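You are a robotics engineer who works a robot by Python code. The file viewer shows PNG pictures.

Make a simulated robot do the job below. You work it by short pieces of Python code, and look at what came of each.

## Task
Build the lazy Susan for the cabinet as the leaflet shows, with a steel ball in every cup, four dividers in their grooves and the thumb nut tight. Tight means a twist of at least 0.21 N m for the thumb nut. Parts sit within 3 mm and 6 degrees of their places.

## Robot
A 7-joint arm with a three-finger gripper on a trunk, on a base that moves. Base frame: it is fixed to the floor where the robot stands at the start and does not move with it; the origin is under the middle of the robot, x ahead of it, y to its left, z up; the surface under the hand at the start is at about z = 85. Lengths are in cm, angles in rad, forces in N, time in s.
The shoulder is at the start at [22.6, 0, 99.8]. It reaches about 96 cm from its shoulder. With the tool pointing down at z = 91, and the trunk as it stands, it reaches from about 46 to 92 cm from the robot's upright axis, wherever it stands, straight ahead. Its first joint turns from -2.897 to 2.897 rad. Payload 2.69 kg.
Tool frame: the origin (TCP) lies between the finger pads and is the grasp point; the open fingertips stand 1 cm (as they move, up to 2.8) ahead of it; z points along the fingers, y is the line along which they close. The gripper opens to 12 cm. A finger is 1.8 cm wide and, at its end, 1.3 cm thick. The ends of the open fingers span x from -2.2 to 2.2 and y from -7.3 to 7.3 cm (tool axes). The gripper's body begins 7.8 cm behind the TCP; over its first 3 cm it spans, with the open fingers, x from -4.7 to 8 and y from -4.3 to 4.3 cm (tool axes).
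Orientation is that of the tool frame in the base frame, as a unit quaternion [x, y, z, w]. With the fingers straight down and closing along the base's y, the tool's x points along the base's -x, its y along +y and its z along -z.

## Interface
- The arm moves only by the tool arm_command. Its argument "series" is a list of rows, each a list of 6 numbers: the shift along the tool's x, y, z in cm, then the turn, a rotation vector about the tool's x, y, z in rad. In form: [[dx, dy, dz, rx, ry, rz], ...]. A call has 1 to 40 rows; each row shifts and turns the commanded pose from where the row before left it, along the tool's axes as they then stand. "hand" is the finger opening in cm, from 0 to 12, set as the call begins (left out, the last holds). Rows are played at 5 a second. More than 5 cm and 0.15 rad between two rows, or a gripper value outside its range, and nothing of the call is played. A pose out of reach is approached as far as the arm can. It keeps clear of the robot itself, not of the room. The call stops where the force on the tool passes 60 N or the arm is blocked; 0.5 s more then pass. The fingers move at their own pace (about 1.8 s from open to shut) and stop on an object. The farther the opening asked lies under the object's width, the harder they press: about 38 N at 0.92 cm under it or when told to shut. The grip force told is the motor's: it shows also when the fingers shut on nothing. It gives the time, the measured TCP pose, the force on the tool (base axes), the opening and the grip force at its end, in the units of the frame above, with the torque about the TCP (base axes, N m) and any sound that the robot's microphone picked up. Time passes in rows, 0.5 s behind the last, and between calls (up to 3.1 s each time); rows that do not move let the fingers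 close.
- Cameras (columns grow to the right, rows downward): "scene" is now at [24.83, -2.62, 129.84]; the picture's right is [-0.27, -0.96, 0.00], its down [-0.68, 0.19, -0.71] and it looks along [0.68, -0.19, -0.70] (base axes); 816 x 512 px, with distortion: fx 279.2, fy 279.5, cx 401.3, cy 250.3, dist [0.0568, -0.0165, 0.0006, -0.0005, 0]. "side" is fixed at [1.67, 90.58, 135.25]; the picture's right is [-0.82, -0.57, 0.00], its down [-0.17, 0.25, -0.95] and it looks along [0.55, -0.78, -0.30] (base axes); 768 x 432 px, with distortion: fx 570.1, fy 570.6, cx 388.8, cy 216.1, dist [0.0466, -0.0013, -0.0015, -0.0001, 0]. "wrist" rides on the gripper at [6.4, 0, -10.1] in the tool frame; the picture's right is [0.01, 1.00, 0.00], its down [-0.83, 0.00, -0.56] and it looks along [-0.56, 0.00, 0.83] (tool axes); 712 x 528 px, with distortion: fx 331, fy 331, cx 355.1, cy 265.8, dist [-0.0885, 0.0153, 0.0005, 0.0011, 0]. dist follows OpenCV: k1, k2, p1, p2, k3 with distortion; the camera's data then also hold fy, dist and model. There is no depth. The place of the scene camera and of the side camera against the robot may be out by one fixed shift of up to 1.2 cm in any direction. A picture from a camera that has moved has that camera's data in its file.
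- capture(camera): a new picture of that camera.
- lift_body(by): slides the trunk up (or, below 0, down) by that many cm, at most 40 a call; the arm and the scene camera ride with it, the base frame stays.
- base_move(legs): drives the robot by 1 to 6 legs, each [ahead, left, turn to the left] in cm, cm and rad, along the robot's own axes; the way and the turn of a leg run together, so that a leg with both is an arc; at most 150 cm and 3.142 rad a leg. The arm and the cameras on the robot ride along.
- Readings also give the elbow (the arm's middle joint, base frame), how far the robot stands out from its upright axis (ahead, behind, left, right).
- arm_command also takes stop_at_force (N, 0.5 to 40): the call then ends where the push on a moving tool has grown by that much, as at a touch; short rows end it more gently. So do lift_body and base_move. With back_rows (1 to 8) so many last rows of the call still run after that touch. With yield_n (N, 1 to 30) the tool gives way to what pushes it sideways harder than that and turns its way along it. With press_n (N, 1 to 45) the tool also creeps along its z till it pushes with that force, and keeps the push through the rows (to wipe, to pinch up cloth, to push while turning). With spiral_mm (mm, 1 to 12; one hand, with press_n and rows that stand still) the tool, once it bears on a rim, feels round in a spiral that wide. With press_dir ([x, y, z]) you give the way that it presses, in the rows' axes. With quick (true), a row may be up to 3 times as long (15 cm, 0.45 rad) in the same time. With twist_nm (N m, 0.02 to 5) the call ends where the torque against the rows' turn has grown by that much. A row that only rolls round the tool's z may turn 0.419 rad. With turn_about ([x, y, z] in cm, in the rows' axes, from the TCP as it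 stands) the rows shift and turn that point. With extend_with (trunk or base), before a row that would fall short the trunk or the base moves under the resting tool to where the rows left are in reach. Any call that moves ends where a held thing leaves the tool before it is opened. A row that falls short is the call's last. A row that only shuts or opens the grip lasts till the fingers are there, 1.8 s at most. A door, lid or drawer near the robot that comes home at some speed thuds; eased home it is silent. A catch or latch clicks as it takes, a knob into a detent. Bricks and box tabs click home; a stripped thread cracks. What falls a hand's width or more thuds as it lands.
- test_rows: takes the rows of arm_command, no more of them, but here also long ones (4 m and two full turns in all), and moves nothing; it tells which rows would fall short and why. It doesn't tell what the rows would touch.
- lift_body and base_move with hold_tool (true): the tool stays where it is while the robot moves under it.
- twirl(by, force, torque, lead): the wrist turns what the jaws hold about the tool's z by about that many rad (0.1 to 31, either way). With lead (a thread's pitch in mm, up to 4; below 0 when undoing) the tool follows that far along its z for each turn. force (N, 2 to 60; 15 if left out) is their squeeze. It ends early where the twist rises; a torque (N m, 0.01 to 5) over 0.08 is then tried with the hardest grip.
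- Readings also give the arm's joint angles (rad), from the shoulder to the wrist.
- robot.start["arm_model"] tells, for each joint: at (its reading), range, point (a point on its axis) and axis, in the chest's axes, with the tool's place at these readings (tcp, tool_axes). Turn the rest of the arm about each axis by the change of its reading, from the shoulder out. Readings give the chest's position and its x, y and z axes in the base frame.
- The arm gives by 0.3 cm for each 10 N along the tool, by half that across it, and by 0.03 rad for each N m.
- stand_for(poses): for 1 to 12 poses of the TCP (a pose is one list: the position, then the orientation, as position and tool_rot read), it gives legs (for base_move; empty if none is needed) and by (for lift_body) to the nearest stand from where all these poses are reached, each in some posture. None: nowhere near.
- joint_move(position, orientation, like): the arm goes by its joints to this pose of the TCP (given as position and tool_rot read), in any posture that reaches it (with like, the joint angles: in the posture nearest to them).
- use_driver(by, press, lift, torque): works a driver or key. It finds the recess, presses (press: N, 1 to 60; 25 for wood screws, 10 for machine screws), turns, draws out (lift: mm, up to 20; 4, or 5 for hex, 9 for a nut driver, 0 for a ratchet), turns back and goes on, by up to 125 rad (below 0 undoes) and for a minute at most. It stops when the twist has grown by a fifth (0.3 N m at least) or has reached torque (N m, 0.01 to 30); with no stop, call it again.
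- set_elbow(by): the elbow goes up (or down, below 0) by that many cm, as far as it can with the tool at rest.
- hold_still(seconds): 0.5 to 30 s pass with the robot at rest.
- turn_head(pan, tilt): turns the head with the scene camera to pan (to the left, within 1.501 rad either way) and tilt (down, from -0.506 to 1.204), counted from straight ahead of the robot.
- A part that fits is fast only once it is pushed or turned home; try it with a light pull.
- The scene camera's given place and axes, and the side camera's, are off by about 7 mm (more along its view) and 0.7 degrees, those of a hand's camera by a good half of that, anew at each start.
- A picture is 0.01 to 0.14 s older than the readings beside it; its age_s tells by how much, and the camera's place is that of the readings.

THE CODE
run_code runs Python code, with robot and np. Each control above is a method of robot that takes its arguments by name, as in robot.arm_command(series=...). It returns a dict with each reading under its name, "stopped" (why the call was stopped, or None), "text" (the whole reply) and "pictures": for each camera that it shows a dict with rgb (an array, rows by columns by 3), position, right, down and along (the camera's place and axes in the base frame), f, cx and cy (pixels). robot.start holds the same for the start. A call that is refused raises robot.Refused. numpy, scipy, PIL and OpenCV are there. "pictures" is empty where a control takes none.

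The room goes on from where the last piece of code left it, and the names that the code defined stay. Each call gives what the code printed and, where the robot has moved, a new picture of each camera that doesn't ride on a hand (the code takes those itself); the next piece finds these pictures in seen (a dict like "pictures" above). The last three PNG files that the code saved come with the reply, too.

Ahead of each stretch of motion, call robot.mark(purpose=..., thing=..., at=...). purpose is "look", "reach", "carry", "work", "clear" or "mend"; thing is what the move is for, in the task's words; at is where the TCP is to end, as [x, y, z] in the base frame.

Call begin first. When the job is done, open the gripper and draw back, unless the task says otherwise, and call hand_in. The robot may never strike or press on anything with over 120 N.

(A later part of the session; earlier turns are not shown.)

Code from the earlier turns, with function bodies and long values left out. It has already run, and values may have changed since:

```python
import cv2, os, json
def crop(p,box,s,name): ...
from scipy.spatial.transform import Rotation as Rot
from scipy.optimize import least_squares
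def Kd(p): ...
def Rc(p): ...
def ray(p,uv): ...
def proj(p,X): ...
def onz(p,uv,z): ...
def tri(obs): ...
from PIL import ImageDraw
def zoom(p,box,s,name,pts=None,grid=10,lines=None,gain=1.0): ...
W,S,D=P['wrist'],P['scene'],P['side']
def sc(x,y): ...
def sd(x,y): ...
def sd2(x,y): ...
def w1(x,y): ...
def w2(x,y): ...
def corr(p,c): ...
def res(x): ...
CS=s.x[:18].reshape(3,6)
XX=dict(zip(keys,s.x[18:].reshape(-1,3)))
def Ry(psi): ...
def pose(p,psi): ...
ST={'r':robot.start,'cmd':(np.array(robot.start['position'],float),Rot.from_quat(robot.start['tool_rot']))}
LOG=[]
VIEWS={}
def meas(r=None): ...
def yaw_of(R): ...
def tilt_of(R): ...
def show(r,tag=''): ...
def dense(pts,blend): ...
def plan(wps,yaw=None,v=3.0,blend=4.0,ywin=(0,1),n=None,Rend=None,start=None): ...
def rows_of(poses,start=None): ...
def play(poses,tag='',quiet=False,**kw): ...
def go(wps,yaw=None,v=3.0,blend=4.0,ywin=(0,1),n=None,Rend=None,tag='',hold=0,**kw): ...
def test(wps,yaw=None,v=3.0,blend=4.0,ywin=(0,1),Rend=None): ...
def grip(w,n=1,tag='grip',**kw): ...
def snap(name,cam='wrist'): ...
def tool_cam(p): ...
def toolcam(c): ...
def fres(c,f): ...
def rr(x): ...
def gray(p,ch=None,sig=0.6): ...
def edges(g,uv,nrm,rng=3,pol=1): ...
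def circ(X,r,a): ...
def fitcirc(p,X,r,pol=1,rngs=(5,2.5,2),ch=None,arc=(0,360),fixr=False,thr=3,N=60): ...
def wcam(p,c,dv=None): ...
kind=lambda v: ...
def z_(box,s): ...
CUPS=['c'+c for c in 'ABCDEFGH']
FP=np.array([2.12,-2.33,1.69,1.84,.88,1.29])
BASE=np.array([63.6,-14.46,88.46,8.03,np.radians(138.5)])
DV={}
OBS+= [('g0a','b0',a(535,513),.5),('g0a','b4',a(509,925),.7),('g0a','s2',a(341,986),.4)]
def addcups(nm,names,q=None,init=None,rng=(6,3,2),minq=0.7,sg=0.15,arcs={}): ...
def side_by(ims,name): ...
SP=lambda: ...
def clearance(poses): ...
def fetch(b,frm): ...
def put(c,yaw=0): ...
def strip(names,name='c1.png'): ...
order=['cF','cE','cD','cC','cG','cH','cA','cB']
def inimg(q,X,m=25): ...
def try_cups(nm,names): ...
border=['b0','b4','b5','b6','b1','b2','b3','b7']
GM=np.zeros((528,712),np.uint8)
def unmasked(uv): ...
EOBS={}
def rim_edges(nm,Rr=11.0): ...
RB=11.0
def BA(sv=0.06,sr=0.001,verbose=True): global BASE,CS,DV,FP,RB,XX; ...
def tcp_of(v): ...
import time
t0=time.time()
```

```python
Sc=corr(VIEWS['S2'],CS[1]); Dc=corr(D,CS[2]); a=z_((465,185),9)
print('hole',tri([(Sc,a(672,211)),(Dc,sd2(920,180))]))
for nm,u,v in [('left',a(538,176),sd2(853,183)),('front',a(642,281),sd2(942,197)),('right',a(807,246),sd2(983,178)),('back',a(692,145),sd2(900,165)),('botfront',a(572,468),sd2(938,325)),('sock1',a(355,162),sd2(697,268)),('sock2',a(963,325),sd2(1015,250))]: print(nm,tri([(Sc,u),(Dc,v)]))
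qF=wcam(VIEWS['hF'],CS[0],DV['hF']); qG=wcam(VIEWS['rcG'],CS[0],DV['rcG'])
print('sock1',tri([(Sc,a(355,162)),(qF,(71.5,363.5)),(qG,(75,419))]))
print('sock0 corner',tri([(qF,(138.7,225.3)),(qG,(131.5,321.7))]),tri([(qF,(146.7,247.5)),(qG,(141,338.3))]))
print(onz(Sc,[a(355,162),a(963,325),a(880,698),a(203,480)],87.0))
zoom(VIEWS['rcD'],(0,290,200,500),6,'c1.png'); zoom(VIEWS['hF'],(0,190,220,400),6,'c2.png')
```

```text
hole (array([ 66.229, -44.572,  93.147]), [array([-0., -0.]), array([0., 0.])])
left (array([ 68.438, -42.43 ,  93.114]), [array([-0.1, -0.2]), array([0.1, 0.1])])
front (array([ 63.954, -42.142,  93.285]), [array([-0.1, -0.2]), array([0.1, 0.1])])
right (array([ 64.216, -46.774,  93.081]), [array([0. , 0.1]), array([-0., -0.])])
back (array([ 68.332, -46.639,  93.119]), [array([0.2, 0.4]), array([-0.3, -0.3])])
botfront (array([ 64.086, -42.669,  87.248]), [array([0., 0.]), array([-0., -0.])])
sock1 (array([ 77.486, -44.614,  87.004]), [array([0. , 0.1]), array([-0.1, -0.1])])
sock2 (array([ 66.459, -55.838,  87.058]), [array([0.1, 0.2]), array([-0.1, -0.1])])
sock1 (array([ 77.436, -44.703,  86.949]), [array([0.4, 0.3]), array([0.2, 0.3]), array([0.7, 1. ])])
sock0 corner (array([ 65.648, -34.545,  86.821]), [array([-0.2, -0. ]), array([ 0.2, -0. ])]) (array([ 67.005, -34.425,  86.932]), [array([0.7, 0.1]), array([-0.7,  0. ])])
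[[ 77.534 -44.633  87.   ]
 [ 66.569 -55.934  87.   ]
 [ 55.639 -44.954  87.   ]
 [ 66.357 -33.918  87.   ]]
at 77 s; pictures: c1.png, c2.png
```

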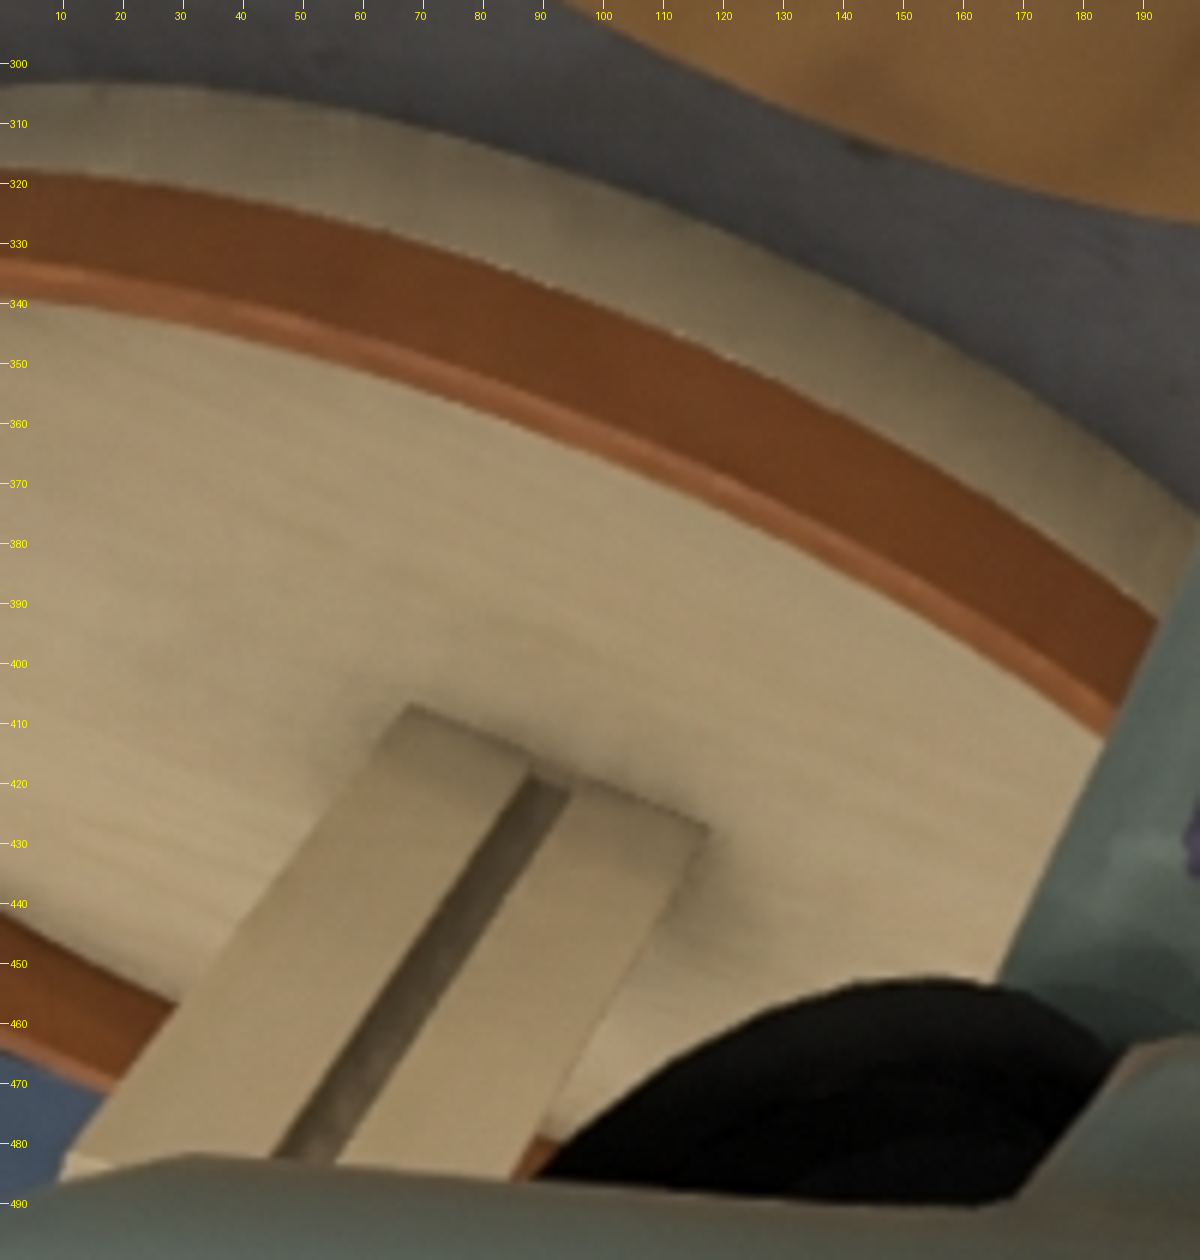

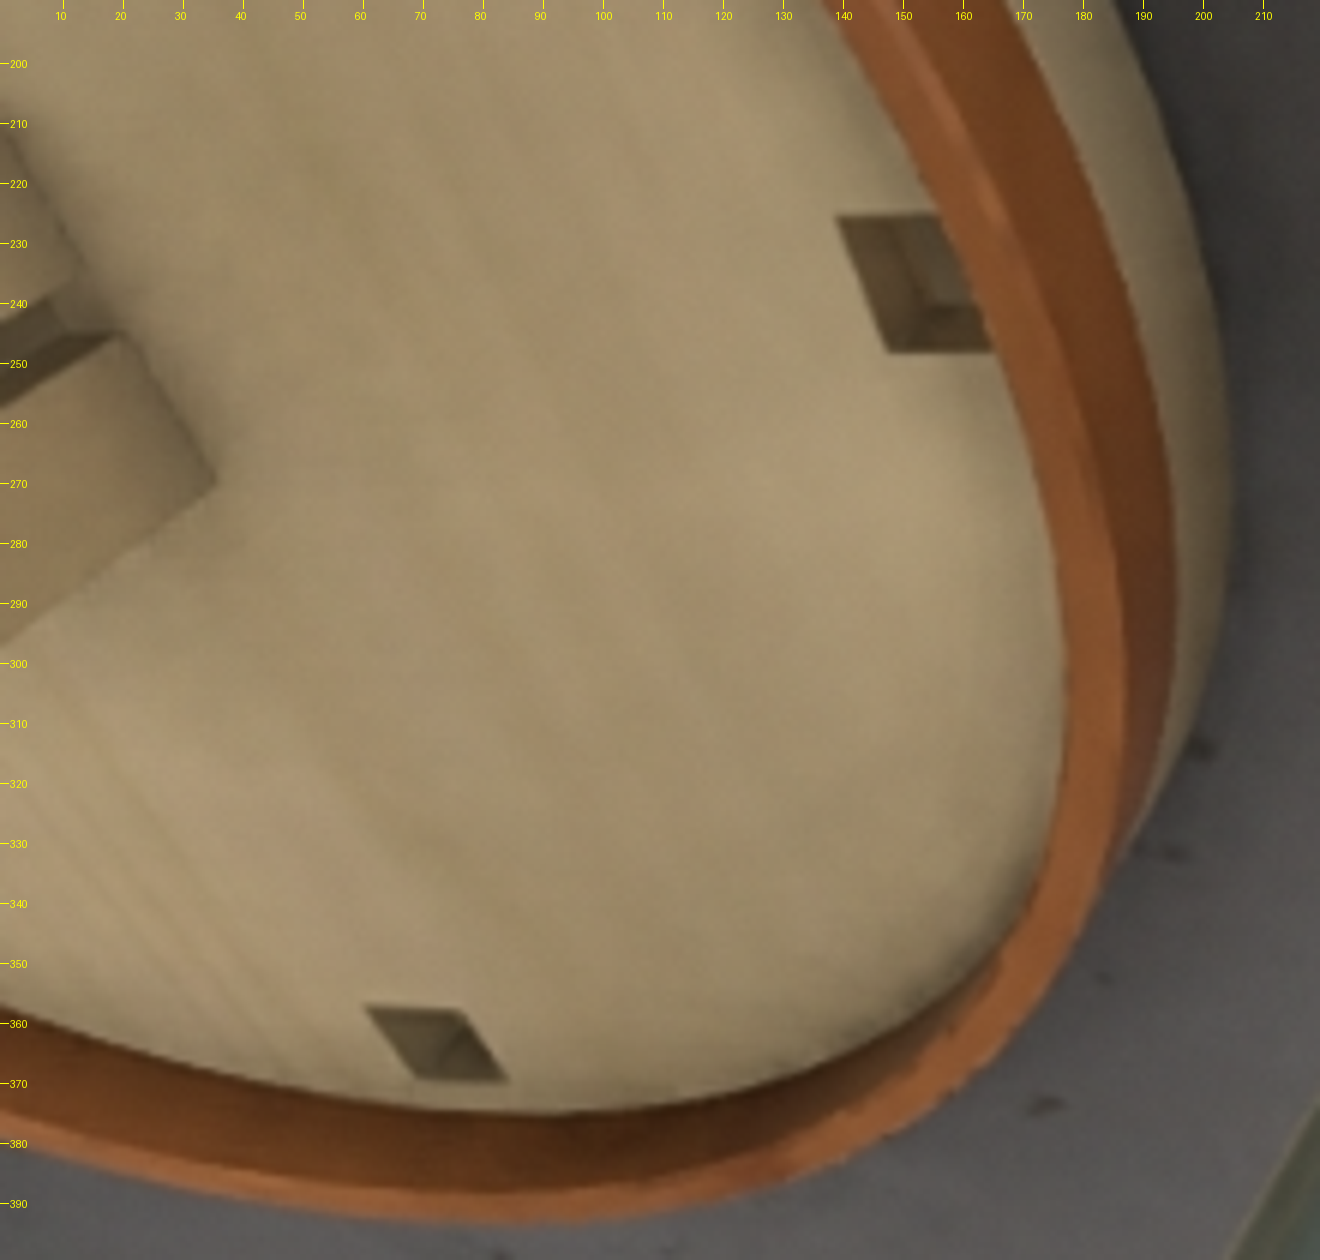

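```python
def tl(seq):
    """long test: seq of (pos,yaw)"""
    poses=[]; st=ST['cmd']; y0=ST['yaw']
    for p,y in seq:
        n=max(1,int(np.ceil(abs(y-y0)/45)))
        for i in range(1,n+1): poses.append((st[0]+(np.array(p)-st[0])*i/n,Ry(y0+(y-y0)*i/n)))
        st=poses[-1]; y0=y
    print(len(poses),[(np.round(p,0).tolist(),round(yaw_of(R))) for p,R in poses]); print('  ->',robot.test_rows(series=rows_of(poses))['text'])
up=ST['cmd'][0]+[0,0,12]
tl([(up,0),([66.4,-44.8,102],-90),([66.4,-44.8,92],-90),([66.4,-44,106],-90),([63.5,-14.4,107],-90),([63.5,-14.4,95.5],-90)])
tl([(up,0),([66.4,-44.8,102],0),([66.4,-44.8,92],0),([66.4,-44,106],0),([63.5,-14.4,107],0),([63.5,-14.4,95.5],0)])
tl([(up,0),([63.5,-25.4,96],-90)])
tl([(up,0),([52.5,-14.4,96],-180)])
tl([(up,0),([63.5,-3.4,96],-270)])
tl([(up,0),([63.5,-14.4,100],-270)])
```

```text
7 [([63.0, -7.0, 103.0], 0), ([65.0, -26.0, 103.0], -45), ([66.0, -45.0, 102.0], -90), ([66.0, -45.0, 92.0], -90), ([66.0, -44.0, 106.0], -90), ([64.0, -14.0, 107.0], -90), ([64.0, -14.0, 96.0], -90)]
  -> every row is in reach
6 [([63.0, -7.0, 103.0], 0), ([66.0, -45.0, 102.0], 0), ([66.0, -45.0, 92.0], 0), ([66.0, -44.0, 106.0], 0), ([64.0, -14.0, 107.0], 0), ([64.0, -14.0, 96.0], 0)]
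  -> would fall short: row 2, 3, 4, 5 (row 2: joint 6, 7 at its end (1 is at the shoulder); short by 12.2 cm and 0.0 rad; another posture of the arm reaches the last pose; with extend_with the robot looks for a place from which the rows are in reach)
3 [([63.0, -7.0, 103.0], 0), ([63.0, -16.0, 100.0], -45), ([64.0, -25.0, 96.0], -90)]
  -> every row is in reach
5 [([63.0, -7.0, 103.0], 0), ([60.0, -8.0, 101.0], -45), ([58.0, -10.0, 100.0], -90), ([55.0, -12.0, 98.0], -135), ([52.0, -14.0, 96.0], -180)]
  -> every row is in reach
7 [([63.0, -7.0, 103.0], 0), ([63.0, -6.0, 102.0], -45), ([63.0, -5.0, 101.0], -90), ([63.0, -5.0, 100.0], -135), ([63.0, -4.0, 98.0], -180), ([63.0, -4.0, 97.0], 135), ([64.0, -3.0, 96.0], 90)]
  -> every row is in reach
7 [([63.0, -7.0, 103.0], 0), ([63.0, -8.0, 103.0], -45), ([63.0, -9.0, 102.0], -90), ([63.0, -10.0, 102.0], -135), ([63.0, -12.0, 101.0], -180), ([63.0, -13.0, 101.0], 135), ([64.0, -14.0, 100.0], 90)]
  -> every row is in reach
at 77 s; pictures: scene, side
```

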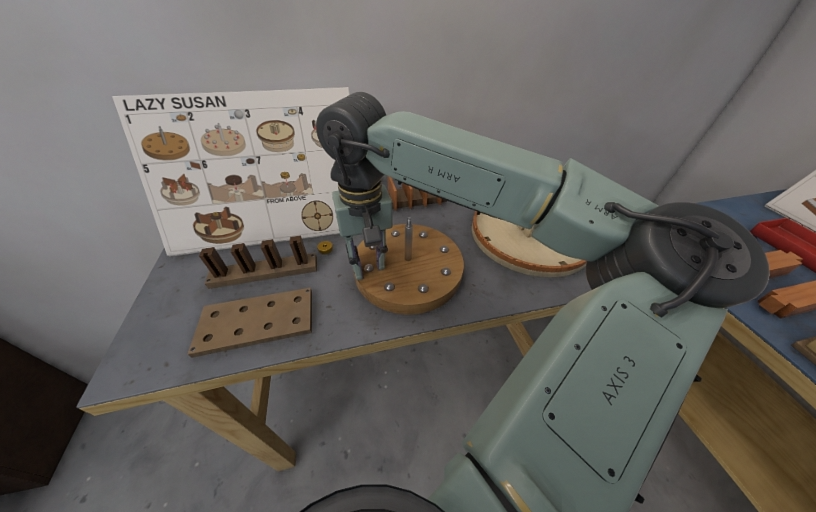

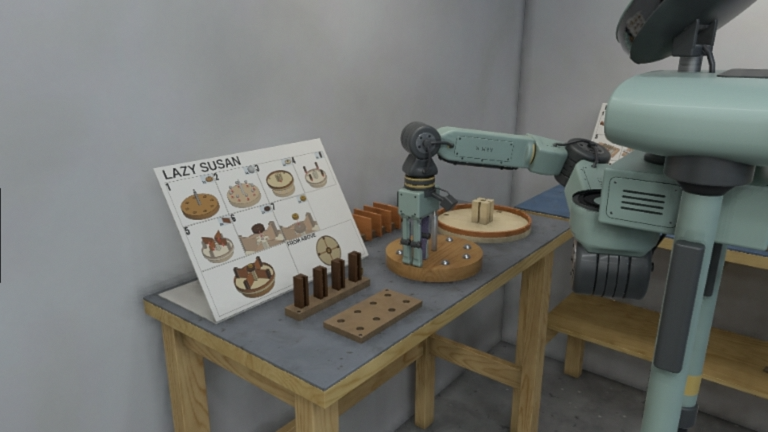

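```python
RBIAS=np.array([0.07,0.03,-0.035])   # reading minus camera-fit TCP
def rebase(v,wc=0.4):
    """blend command, reading and the picture's pose into the best guess of where the tool is"""
    t1,R1=tcp_of(v); t2,R2=VIEWS[v]['tool']; t2=t2-RBIAS; t0,Rm=ST['cmd']
    t=wc*t0+(1-wc)*(0.55*t1+0.45*t2)
    R=Rot.concatenate([Rm,R1,R2]).mean([wc*0.5,1-wc*0.5-0.1,0.1])
    print('rebase cam',t1-t0,'read',t2-t0,'rot',np.degrees((R1*Rm.inv()).as_rotvec()))
    ST['cmd']=(t,R)
ST['cmd']=tcp_of('rcB')
p0=ST['cmd'][0]
wps=[[p0[0],p0[1],104],[66.4,-44.8,104],[66.4,-44.8,98.5]]
test(wps,-89.3,v=3.2,blend=[3,5],ywin=(0.2,0.85))
robot.mark(purpose='reach',thing='tray',at=[66.4,-44.8,91.8])
r=go(wps,-89.3,v=3.2,blend=[3,5],ywin=(0.2,0.85),hand=6.4,hold=2,tag='over tray')
p=snap('hT'); rebase('hT')
zoom(p,(0,0,712,528),2,'c1.png',grid=50); zoom(p,(270,130,450,330),6,'c2.png')
```

```text
20 every row is in reach
over tray t 81.2 pos [ 66.43 -44.93  98.36] yaw -89.19 tilt [0.162 0.001] F [0.6, -0.1, 0.3] T [-0.01, -0.01, 0.0] w 6.38 gf 0.2 q [1.335, 1.897, -1.456, 1.018, -1.347, 1.831, -1.855] stop None
   >> mean force: [0.29, 0.18, -0.43]
   >> joints allow a turn about the tool's z of: [3.316, -1.047]
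   cmd [ 66.4 -44.8  98.5] err [ 0.03 -0.13 -0.14]
rebase cam [-0.135  0.035 -0.008] read [-0.04  -0.16  -0.105] rot [-0.198 -0.096  0.086]
at 81 s; pictures: scene, side, c1.png, c2.png
```

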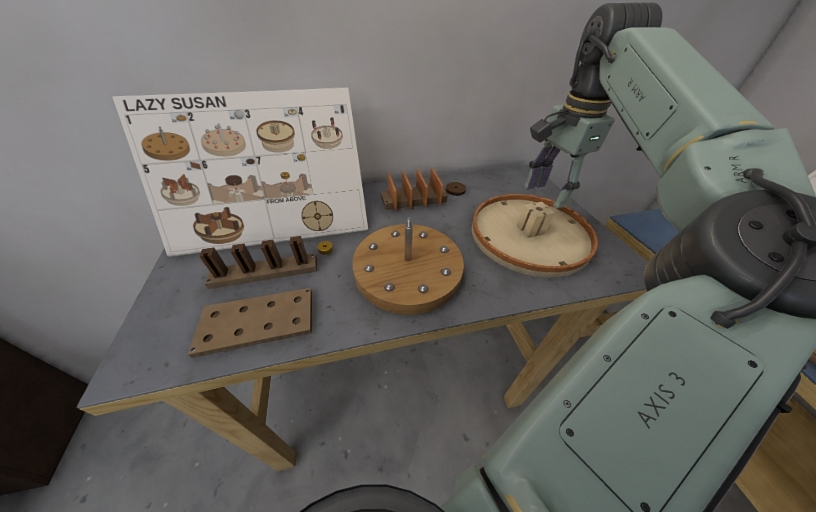

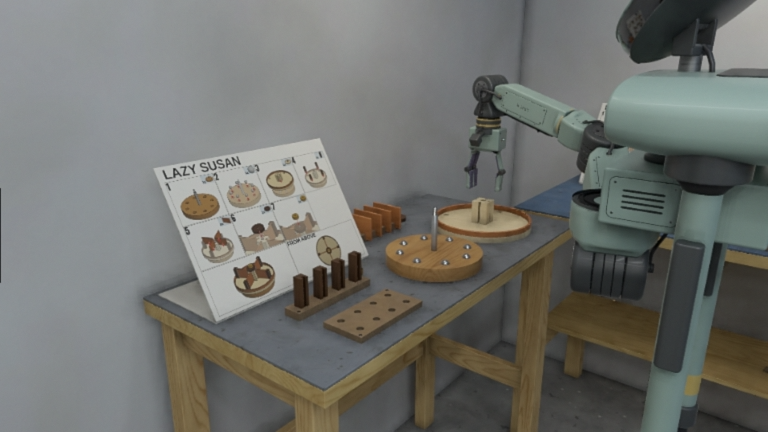

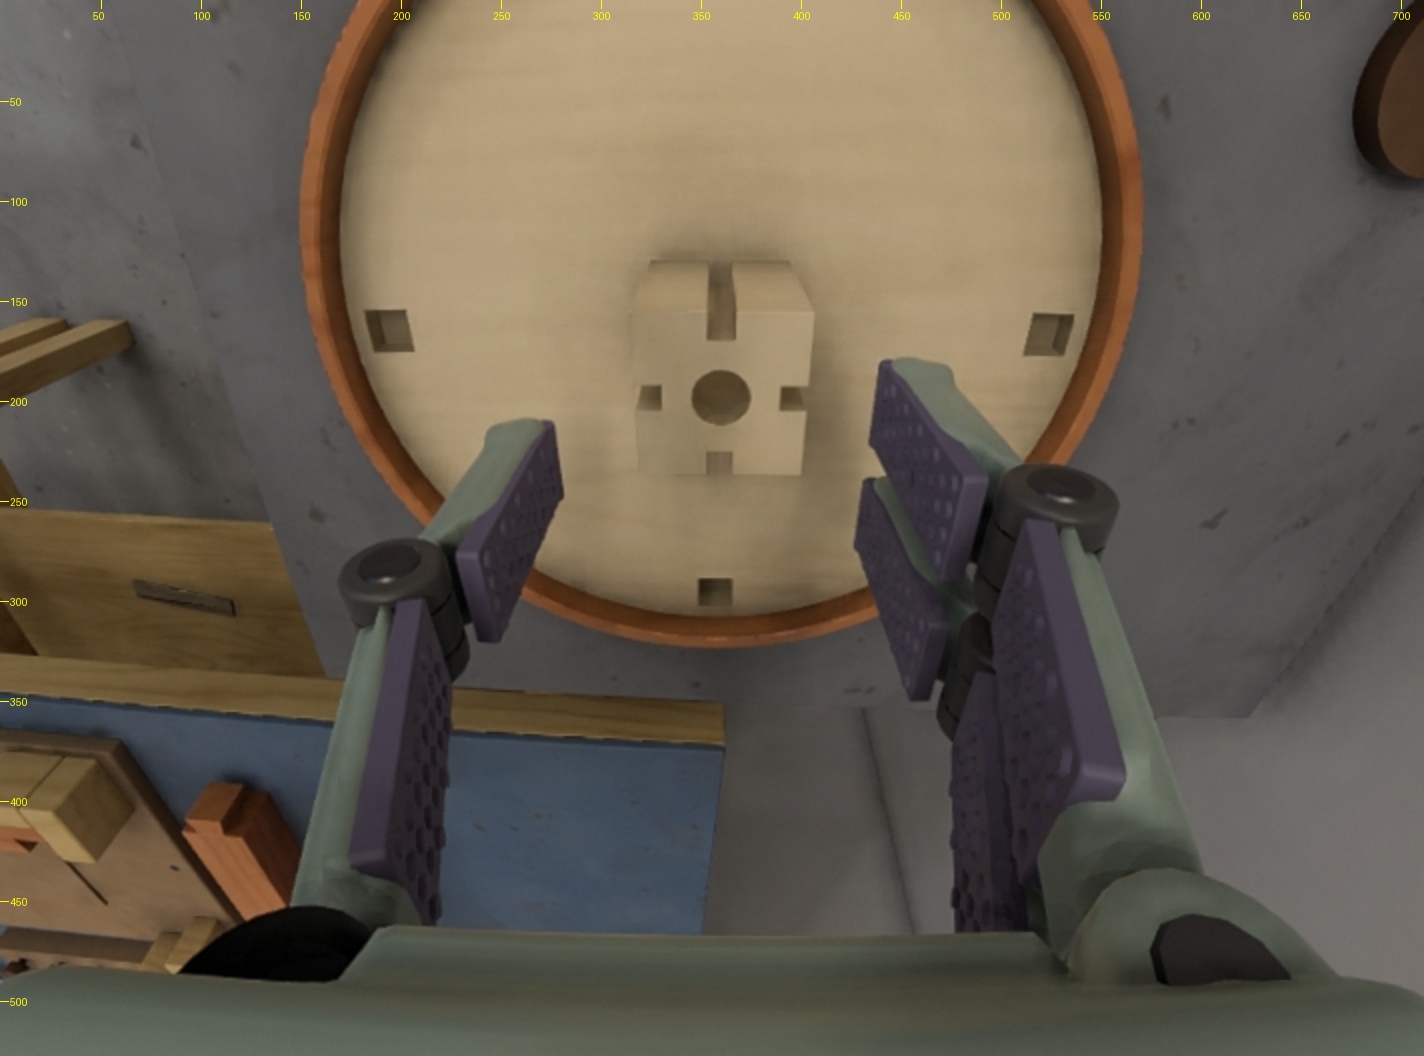

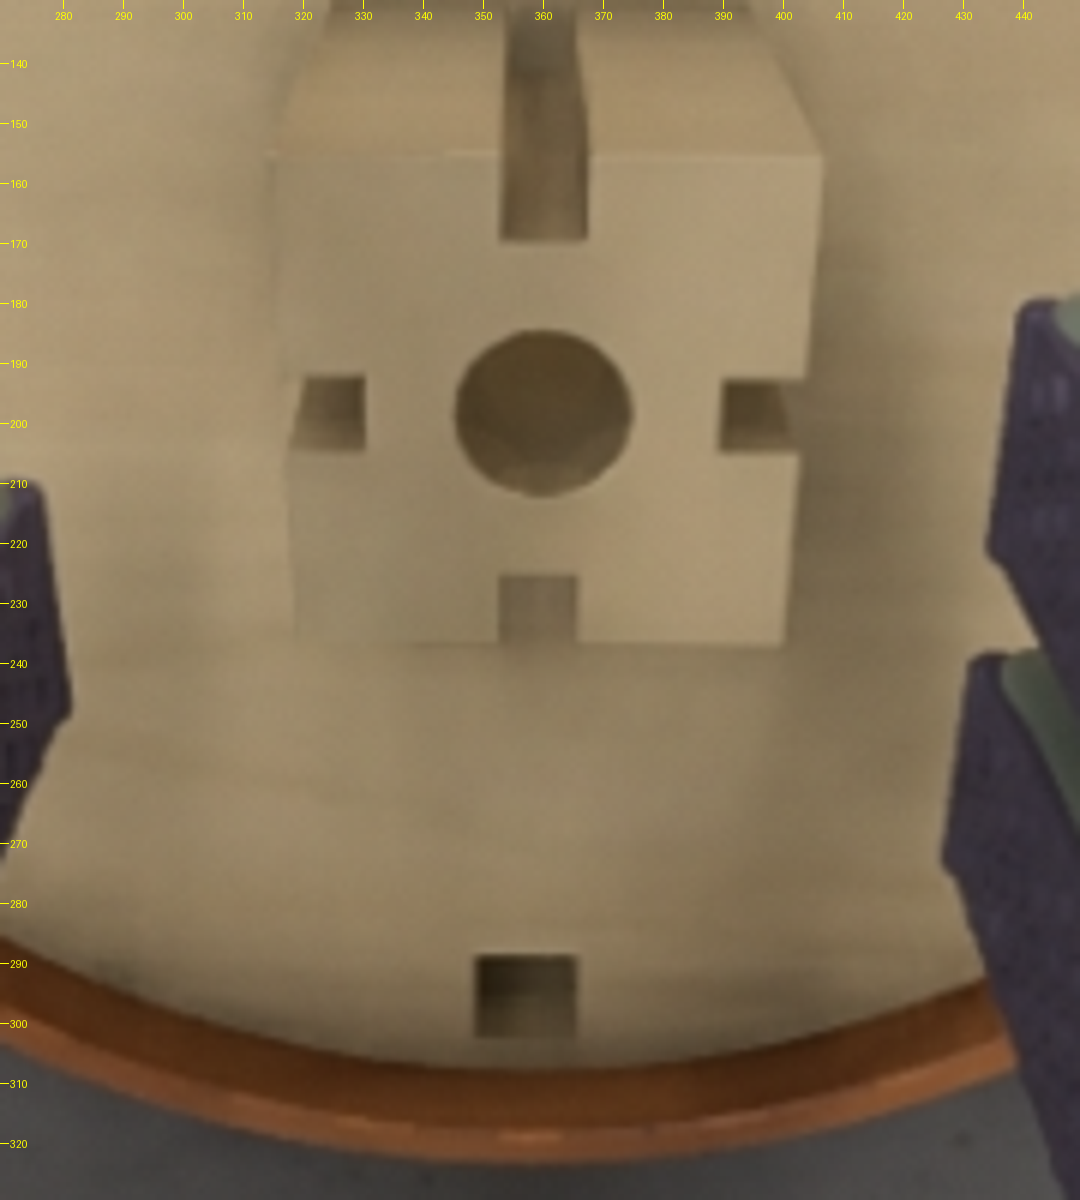

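```python
def seg(a,b,n=8,m=0.15):
    a,b=np.array(a,float),np.array(b,float); t=np.linspace(m,1-m,n)[:,None]
    return np.c_[a+(b-a)*t,np.tile((b-a)/np.linalg.norm(b-a),(n,1))]
def arcm(c,r,n=40,a0=0,a1=360):
    a=np.radians(np.linspace(a0,a1,n,endpoint=False)); return np.c_[circ(c,r,a),-np.sin(a),np.cos(a),0*a]
def xf(M,t,R): return np.c_[R.apply(M[:,:3])+t,R.apply(M[:,3:6])]
Rz=lambda d:Rot.from_euler('z',d,degrees=True)
def fitmodel(qs,model,x0,prior,rngs=(6,3,1.5,1.2),thr=2.5,ch=None,mask=None,draw=None,pol=0,gam=1.0):
    """model(x)-> Nx6 points+tangents; qs: list of cameras"""
    x=np.array(x0,float); x0=x.copy(); prior=np.array(prior,float); gs=[gray(q,ch) for q in qs]
    if gam!=1: gs=[255*(np.clip(g,0,None)/255)**(1/gam) for g in gs]
    for rng in rngs:
        M=model(x); data=[]
        for j,(q,g) in enumerate(zip(qs,gs)):
            Xc=(M[:,:3]-q['position'])@Rc(q); vis=(Xc[:,2]>1)&(np.hypot(Xc[:,0],Xc[:,1])<1.7*Xc[:,2])
            uv=proj(q,M[:,:3]); tg=proj(q,M[:,:3]+0.02*M[:,3:6])-uv; n=np.c_[tg[:,1],-tg[:,0]]; n/=np.linalg.norm(n,axis=1)[:,None]+1e-12
            uv=np.where(vis[:,None],uv,-50)
            e,st=edges(g,uv,n,rng,pol); ok=(st>thr)&vis
            if mask is not None: ok&=mask(j,uv,M)
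            data.append((q,ok,e,n,np.clip(st/8,0.3,1)))
        def f(x):
            M=model(x); return np.concatenate([np.sum((proj(q,M[ok,:3])-e[ok])*n[ok],1)*w[ok]/0.35 for q,ok,e,n,w in data if ok.any()]+[(x-x0)/prior])
        s=least_squares(f,x,loss='cauchy',f_scale=max(1.0,rng/1.5),x_scale=prior); x=s.x
    rr=s.fun[:-len(x)]; cov=np.linalg.pinv(s.jac.T@s.jac)
    print('fit',x,'sd',np.sqrt(np.diag(cov)),'inl',(abs(rr)<1.5).sum(),'/',len(rr))
    if draw:
        j,box,sc_,name=draw; q,ok,e,n,w=data[j]; im=zoom(q,box,sc_,None,grid=20,gain=1.3); dr=ImageDraw.Draw(im); uv=proj(q,model(x)[:,:3])
        for u,o in zip(uv,ok):
            X,Y=(u[0]-box[0]+.5)*sc_,(u[1]-box[1]+.5)*sc_; dr.ellipse([X-1.2,Y-1.2,X+1.2,Y+1.2],fill=(0,255,0) if o else (255,0,0))
        im.save(name)
    return x
def tray_parts(H,hh,gw,gd,hr,sr,sw,rin,rout,rh):
    hub=[];sock=[]
    for k in range(4):
        R=Rz(90*k); g=gw/2; s=sw/2
        hub.append(xf(np.r_[seg([hh,-hh,H],[hh,-g,H],5),seg([hh,g,H],[hh,hh,H],5),seg([hh-gd,-g,H],[hh-gd,g,H],4,.25),seg([hh,-g,H],[hh-gd,-g,H],4,.3),seg([hh-gd,g,H],[hh,g,H],4,.3)],0,R))
        sock.append(xf(np.r_[seg([sr-s,-s,0],[sr+s,-s,0],6),seg([sr+s,-s,0],[sr+s,s,0],6),seg([sr+s,s,0],[sr-s,s,0],6),seg([sr-s,s,0],[sr-s,-s,0],6)],0,R))
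    return np.concatenate(hub),arcm([0,0,H],hr,24),sock,arcm([0,0,0],rin,60),arcm([0,0,rh],rout,60)
def tray_model(x): return xf(np.concatenate([t if not isinstance(t,list) else np.concatenate(t) for t in tray_parts(*x[4:])]),x[:3],Rz(x[3]))
qT=corr(VIEWS['hT'],CS[0])
print(onz(qT,[(194,164.7),(524,166.7),(357,295.5)],86.92),onz(qT,(360,198.3),92.92))
c=onz(qT,[(194,164.7),(524,166.7)],86.92); cc=c.mean(0); an=np.degrees(np.arctan2(*(c[1]-c[0])[1::-1]))
x0=np.r_[cc,an,6.0,2.2,0.7,0.7,0.75,11,1.4,12.6,13.2,1.5]
TX=fitmodel([qT,qF,qG],tray_model,x0,[.3,.3,.15,1,.2,.1,.1,.1,.1,.2,.1,.3,.3,.3],draw=(0,(140,0,580,330),3,'c1.png'),mask=lambda j,uv,M:unmasked(uv)|(j==0))
```

```text
[[ 55.301 -44.862  86.92 ]
 [ 77.622 -44.663  86.92 ]
 [ 66.53  -55.931  86.92 ]] [ 66.482 -44.777  92.92 ]
fit [ 66.474 -44.856  86.818   0.412   5.96    2.227   0.696   0.714   0.754  11.176   1.482  12.527  13.03    1.435] sd [0.003 0.009 0.011 0.036 0.018 0.006 0.009 0.009 0.005 0.011 0.01  0.009 0.006 0.01 ] inl 330 / 376
at 81 s; pictures: c1.png
```

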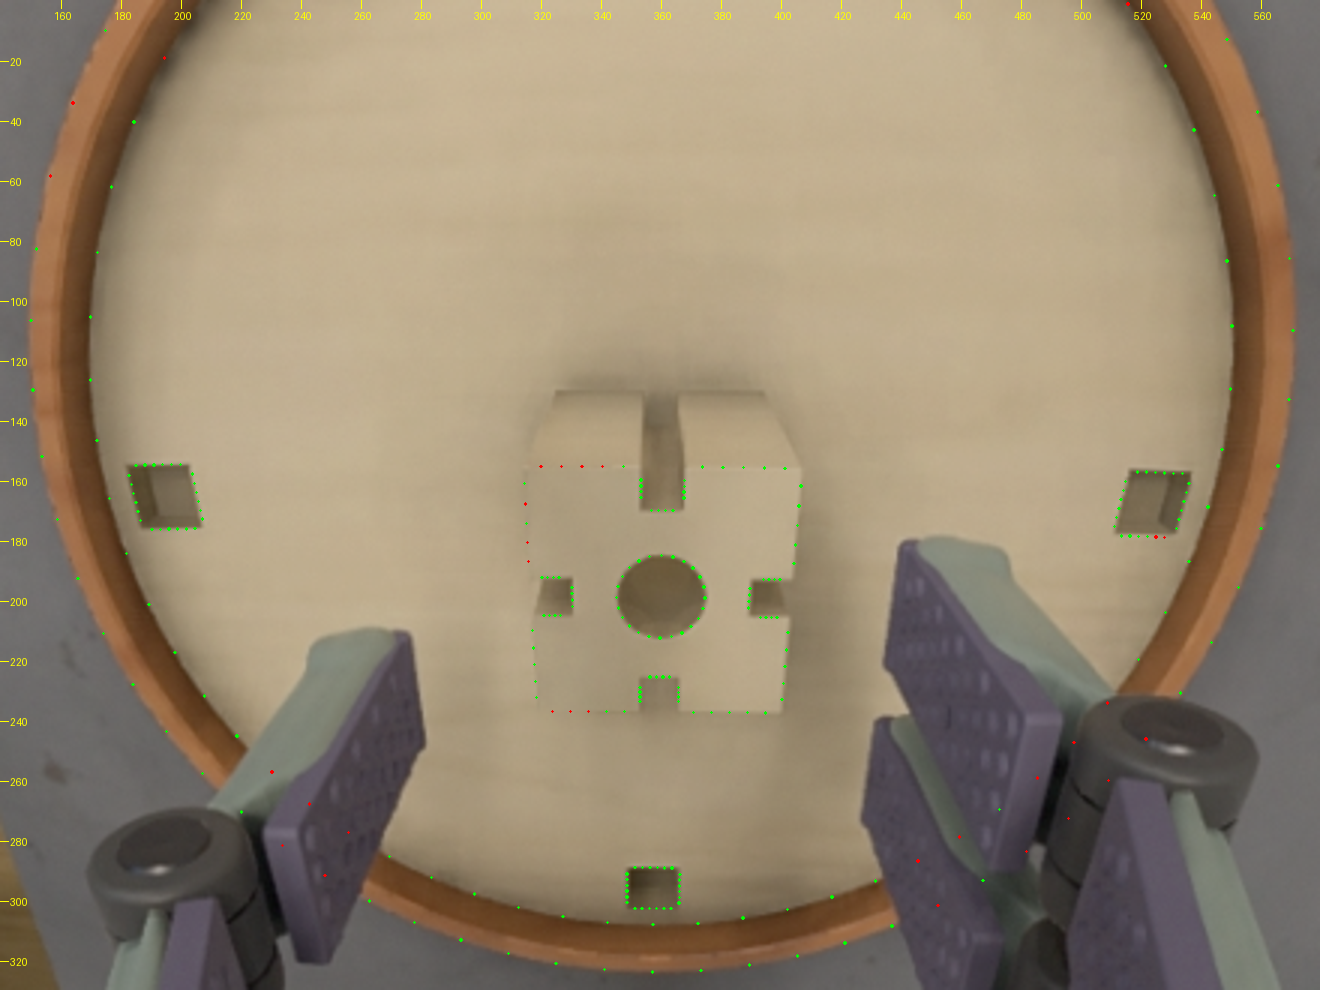

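```python
t=np.array([TX[0],TX[1],91.2])
robot.mark(purpose='reach',thing='tray',at=t.tolist())
r=go([t+[0,0,4],t],-90+TX[3],v=1.8,blend=2,hold=1,tag='down hub')
snap('aT')
r=grip(3.4,n=2); snap('gT')
def tray_fit(v,x0,name=None,free_dims=False):
    q=wcam(VIEWS[v],CS[0],DV.get(v))
    pr=[.3,.3,.3,1]+([.05]*10 if free_dims else [1e-4]*10)
    return fitmodel([q],tray_model,x0,pr,draw=(0,(0,0,712,470),2,name) if name else None)
TG=tray_fit('gT',TX,'c1.png')
tt,Rt=tcp_of('gT'); print('tray in tool',Rt.inv().apply(TG[:3]-tt),TG[3]-yaw_of(Rt))
qB=wcam(VIEWS['rcB'],CS[0],DV['rcB'])
sx,sy=BASE[:2]
for nm,q,box in [('c2.png',qB,(0,370,110,490)),('c3.png',qF,(610,290,712,410))]:
    zoom(q,box,8,nm,lines=[proj(q,circ([sx,sy,z],rr_,np.linspace(0,6.3,40))) for z,rr_ in [(96.5,.7),(96.7,.7),(97.5,.3)]])
```

```text
down hub t 82.9 pos [ 66.53 -44.84  90.93] yaw -89.68 tilt [ 0.081 -0.081] F [0.1, 0.0, 0.0] T [-0.03, 0.01, 0.0] w 6.38 gf 0.1 q [1.382, 1.801, -1.499, 1.141, -1.391, 1.724, -1.796] stop None
   >> joints allow a turn about the tool's z of: [4.712, -1.222]
   cmd [ 66.474 -44.856  91.2  ] err [ 0.056  0.016 -0.27 ]
grip t 84.3 pos [ 66.68 -44.8   91.08] yaw -89.68 tilt [-0.081 -0.081] F [1.3, 0.0, 0.4] T [0.23, 0.41, 0.1] w 4.41 gf 37.4 q [1.379, 1.801, -1.499, 1.138, -1.389, 1.73, -1.798] stop None
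   >> mean force: [0.19, -0.18, 0.23]
   >> joints allow a turn about the tool's z of: [4.712, -1.222]
   cmd [ 66.474 -44.856  91.2  ] err [ 0.206  0.056 -0.12 ]
fit [ 66.452 -44.769  86.801   0.301   5.96    2.227   0.696   0.714   0.754  11.176   1.482  12.527  13.03    1.435] sd [0.002 0.004 0.004 0.041 0.    0.    0.    0.    0.    0.    0.    0.    0.    0.   ] inl 170 / 208
tray in tool [-0.129  0.008  4.291] 89.89283406210554
at 84 s; pictures: scene, side, c1.png, c2.png, c3.png
```

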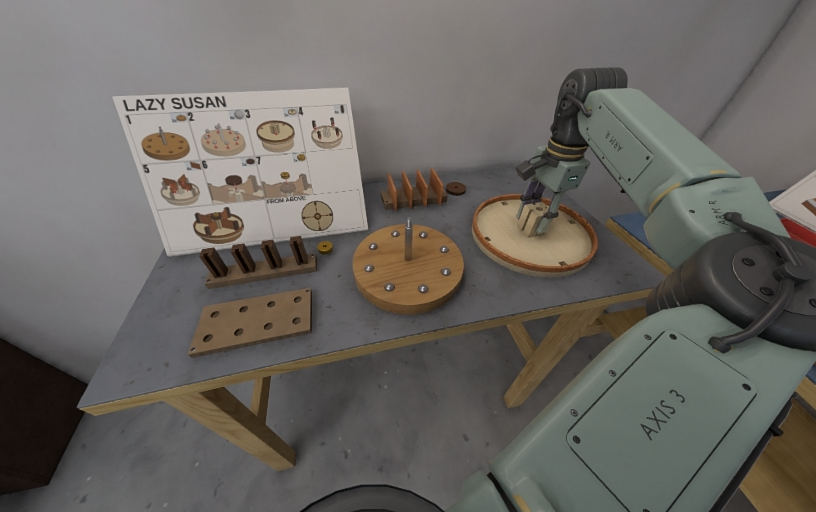

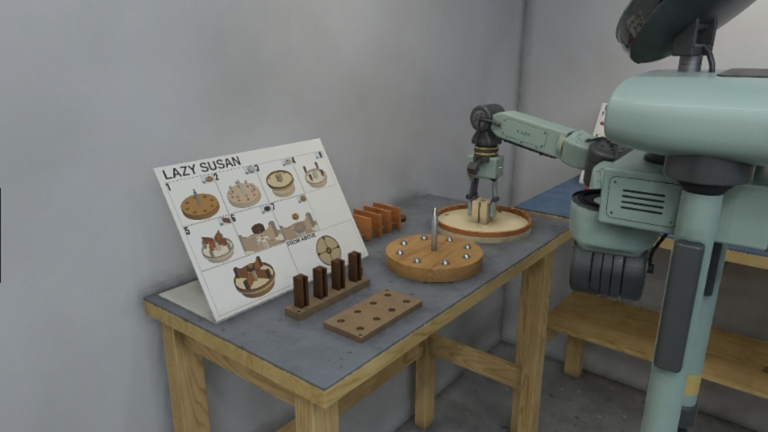

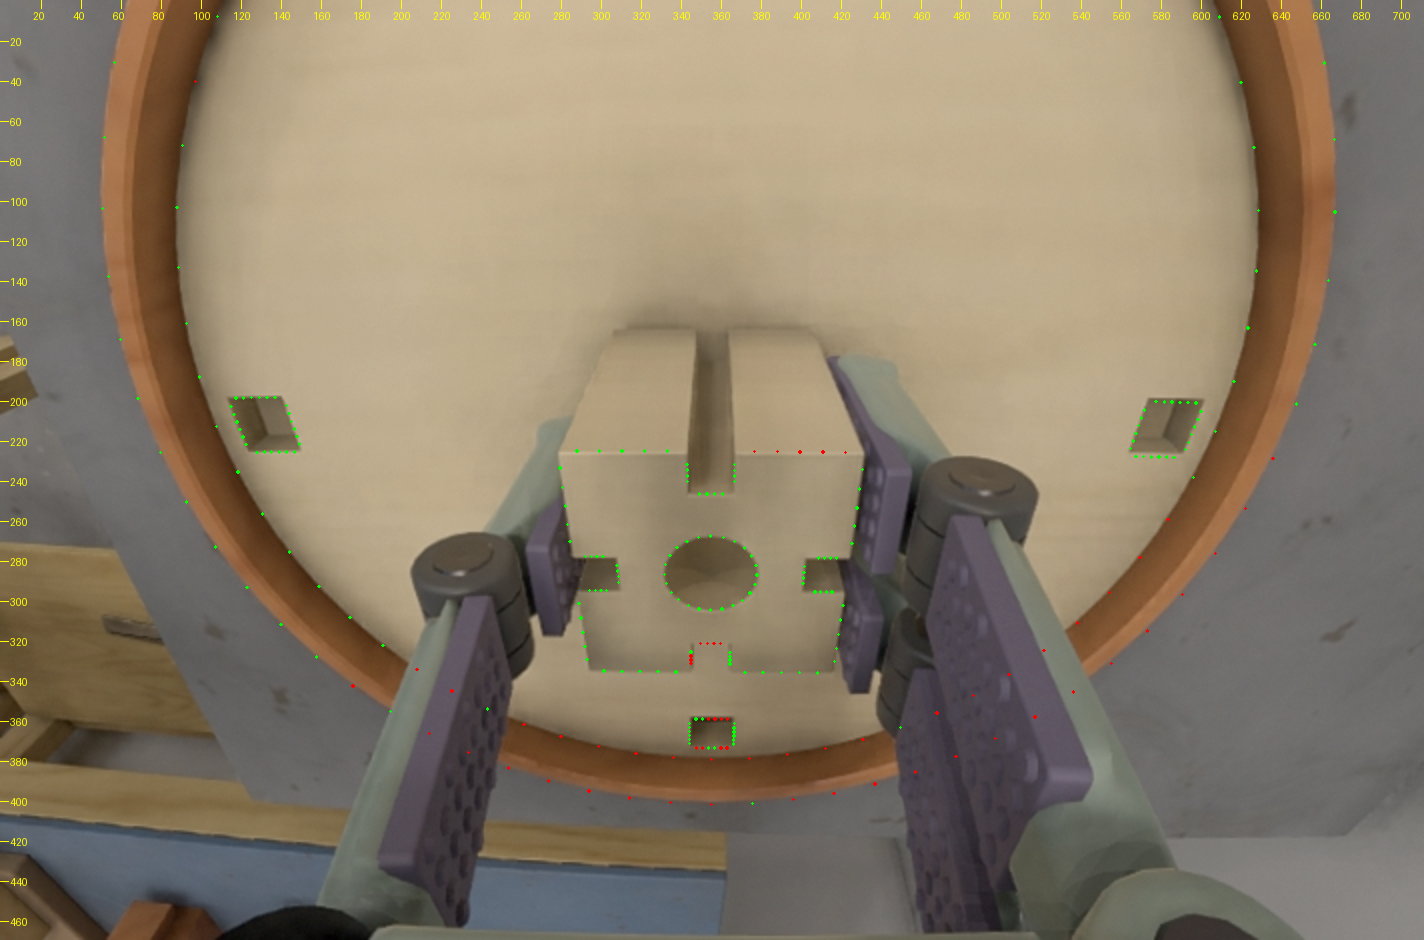

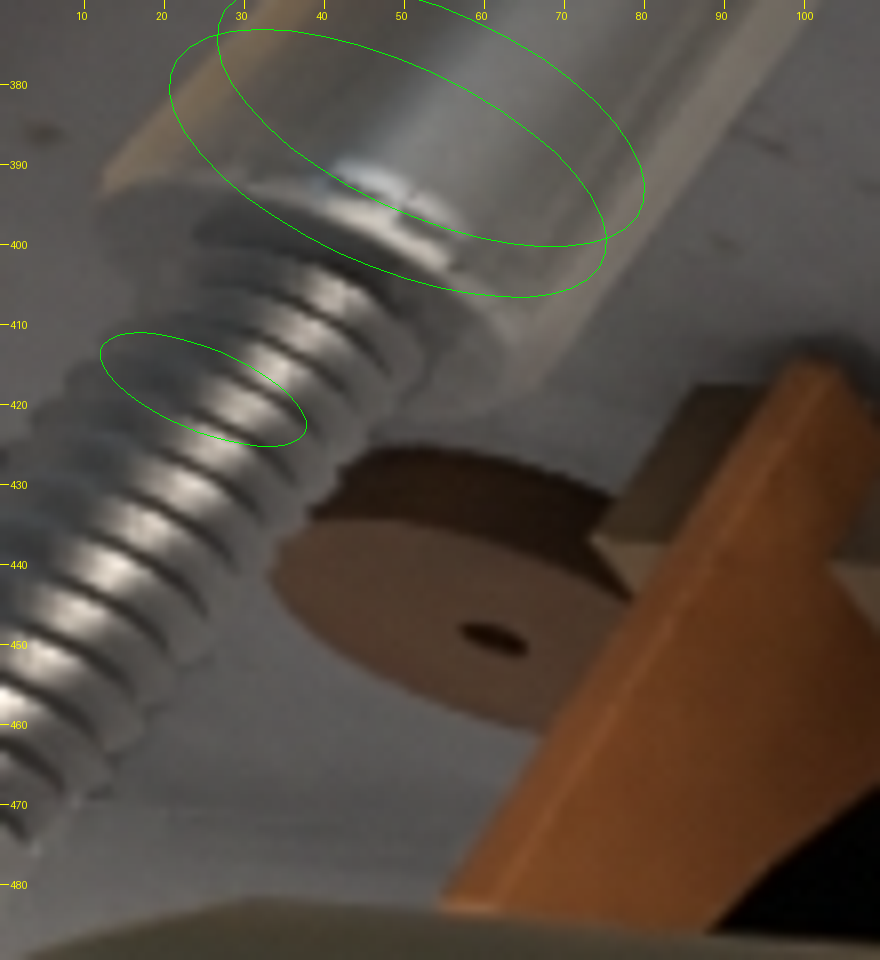

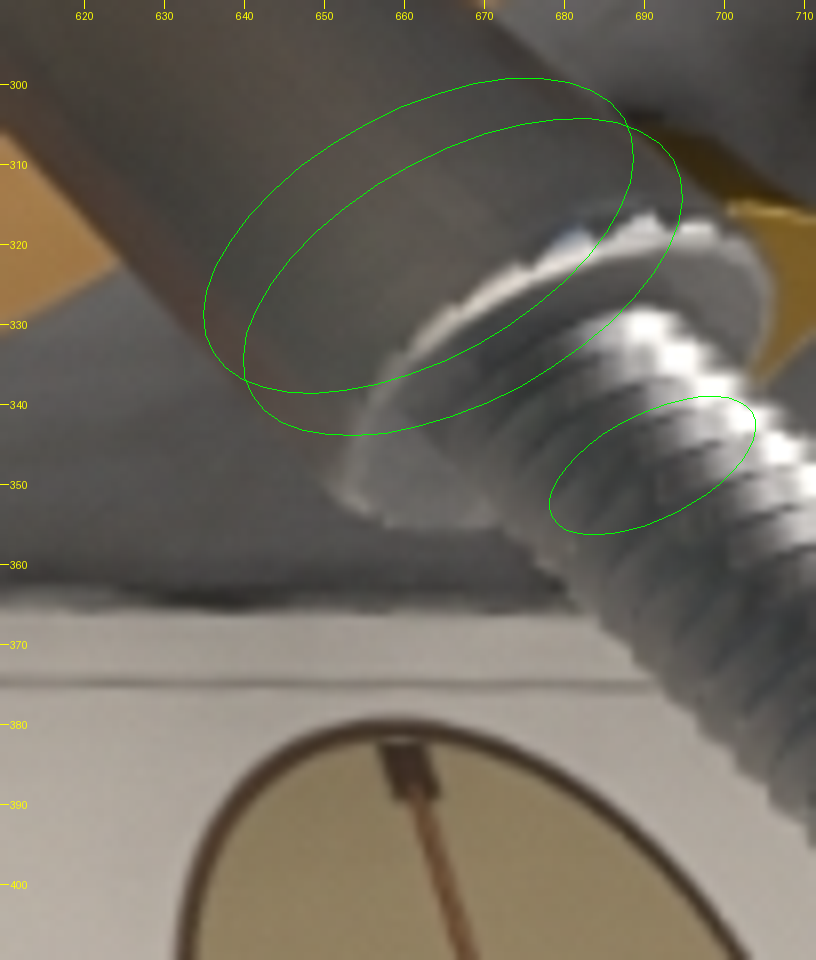

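```python
rebase('gT')
p0=ST['cmd'][0]
t=np.array([BASE[0],BASE[1]+0.13,105.3])
wps=[[p0[0],p0[1],98],[65.3,-32,106.3],[t[0],t[1],106.3],t]
poses,_=plan(wps,-89.7,2.4,[4,5,1.5]); 
print([(round(p[1],1),round(p[2]-5.5,1)) for p,_ in poses]); print(robot.test_rows(series=rows_of(poses))['text'])
robot.mark(purpose='carry',thing='tray',at=[BASE[0],BASE[1],95.0])
r=go(wps,-89.7,v=2.4,blend=[4,5,1.5],hold=2,tag='tray over spindle')
p=snap('cT'); rebase('cT')
def tray_model2(x): # with tilt
    M=np.concatenate([t if not isinstance(t,list) else np.concatenate(t) for t in tray_parts(*TX[4:])])
    return xf(M,x[:3],Rot.from_rotvec(np.radians([x[4],x[5],0]))*Rz(x[3]))
tt,Rt=tcp_of('cT'); x0=np.r_[tt+Rt.apply([-0.13,0,4.29]),yaw_of(Rt)+89.9,0,0]
TC=fitmodel([corr(p,CS[0])],tray_model2,x0,[.3,.3,.3,1,1,1],rngs=(8,5,3,1.5),draw=(0,(0,0,712,470),2,'c1.png'))
print('tcp',tt,'tilt',tilt_of(Rt),'tray in tool',Rt.inv().apply(TC[:3]-tt))
```

```text
rebase cam [-0.018  0.21  -0.109] read [ 0.136  0.026 -0.085] rot [ 0.076  0.168 -0.004]
[(np.float64(-44.8), np.float64(86.2)), (np.float64(-44.8), np.float64(87.9)), (np.float64(-44.6), np.float64(90.2)), (np.float64(-43.7), np.float64(92.4)), (np.float64(-42.2), np.float64(94.1)), (np.float64(-40.3), np.float64(95.4)), (np.float64(-38.3), np.float64(96.7)), (np.float64(-36.4), np.float64(98.0)), (np.float64(-34.3), np.float64(99.1)), (np.float64(-32.2), np.float64(100.0)), (np.float64(-29.9), np.float64(100.6)), (np.float64(-27.6), np.float64(100.8)), (np.float64(-25.3), np.float64(100.8)), (np.float64(-23.0), np.float64(100.8)), (np.float64(-20.7), np.float64(100.8)), (np.float64(-18.3), np.float64(100.8)), (np.float64(-16.0), np.float64(100.8)), (np.float64(-14.4), np.float64(100.3)), (np.float64(-14.3), np.float64(99.8))]
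every row is in reach
tray over spindle t 88.6 pos [ 63.64 -14.36 105.21] yaw -89.68 tilt [0.161 0.325] F [0.3, -0.5, -5.6] T [0.02, 0.0, -0.01] w 4.41 gf 37.2 q [1.321, 2.0, -1.145, 1.724, -1.054, 1.88, -0.993] stop None
   >> mean force: [-0.46, 0.04, -6.39]
   >> joints allow a turn about the tool's z of: [0.175, -2.094]
   cmd [ 63.529 -14.309 105.3  ] err [ 0.111 -0.051 -0.09 ]
rebase cam [0.101 0.075 0.045] read [ 0.041 -0.081 -0.055] rot [ 0.313 -0.123 -0.235]
fit [ 63.642 -14.329 101.033  -0.003   0.564  -0.202] sd [0.002 0.004 0.003 0.036 0.021 0.016] inl 217 / 249
tcp [ 63.629 -14.234 105.345] tilt [0.124 0.313] tray in tool [-0.118  0.003  4.312]
at 89 s; pictures: scene, side, c1.png
```

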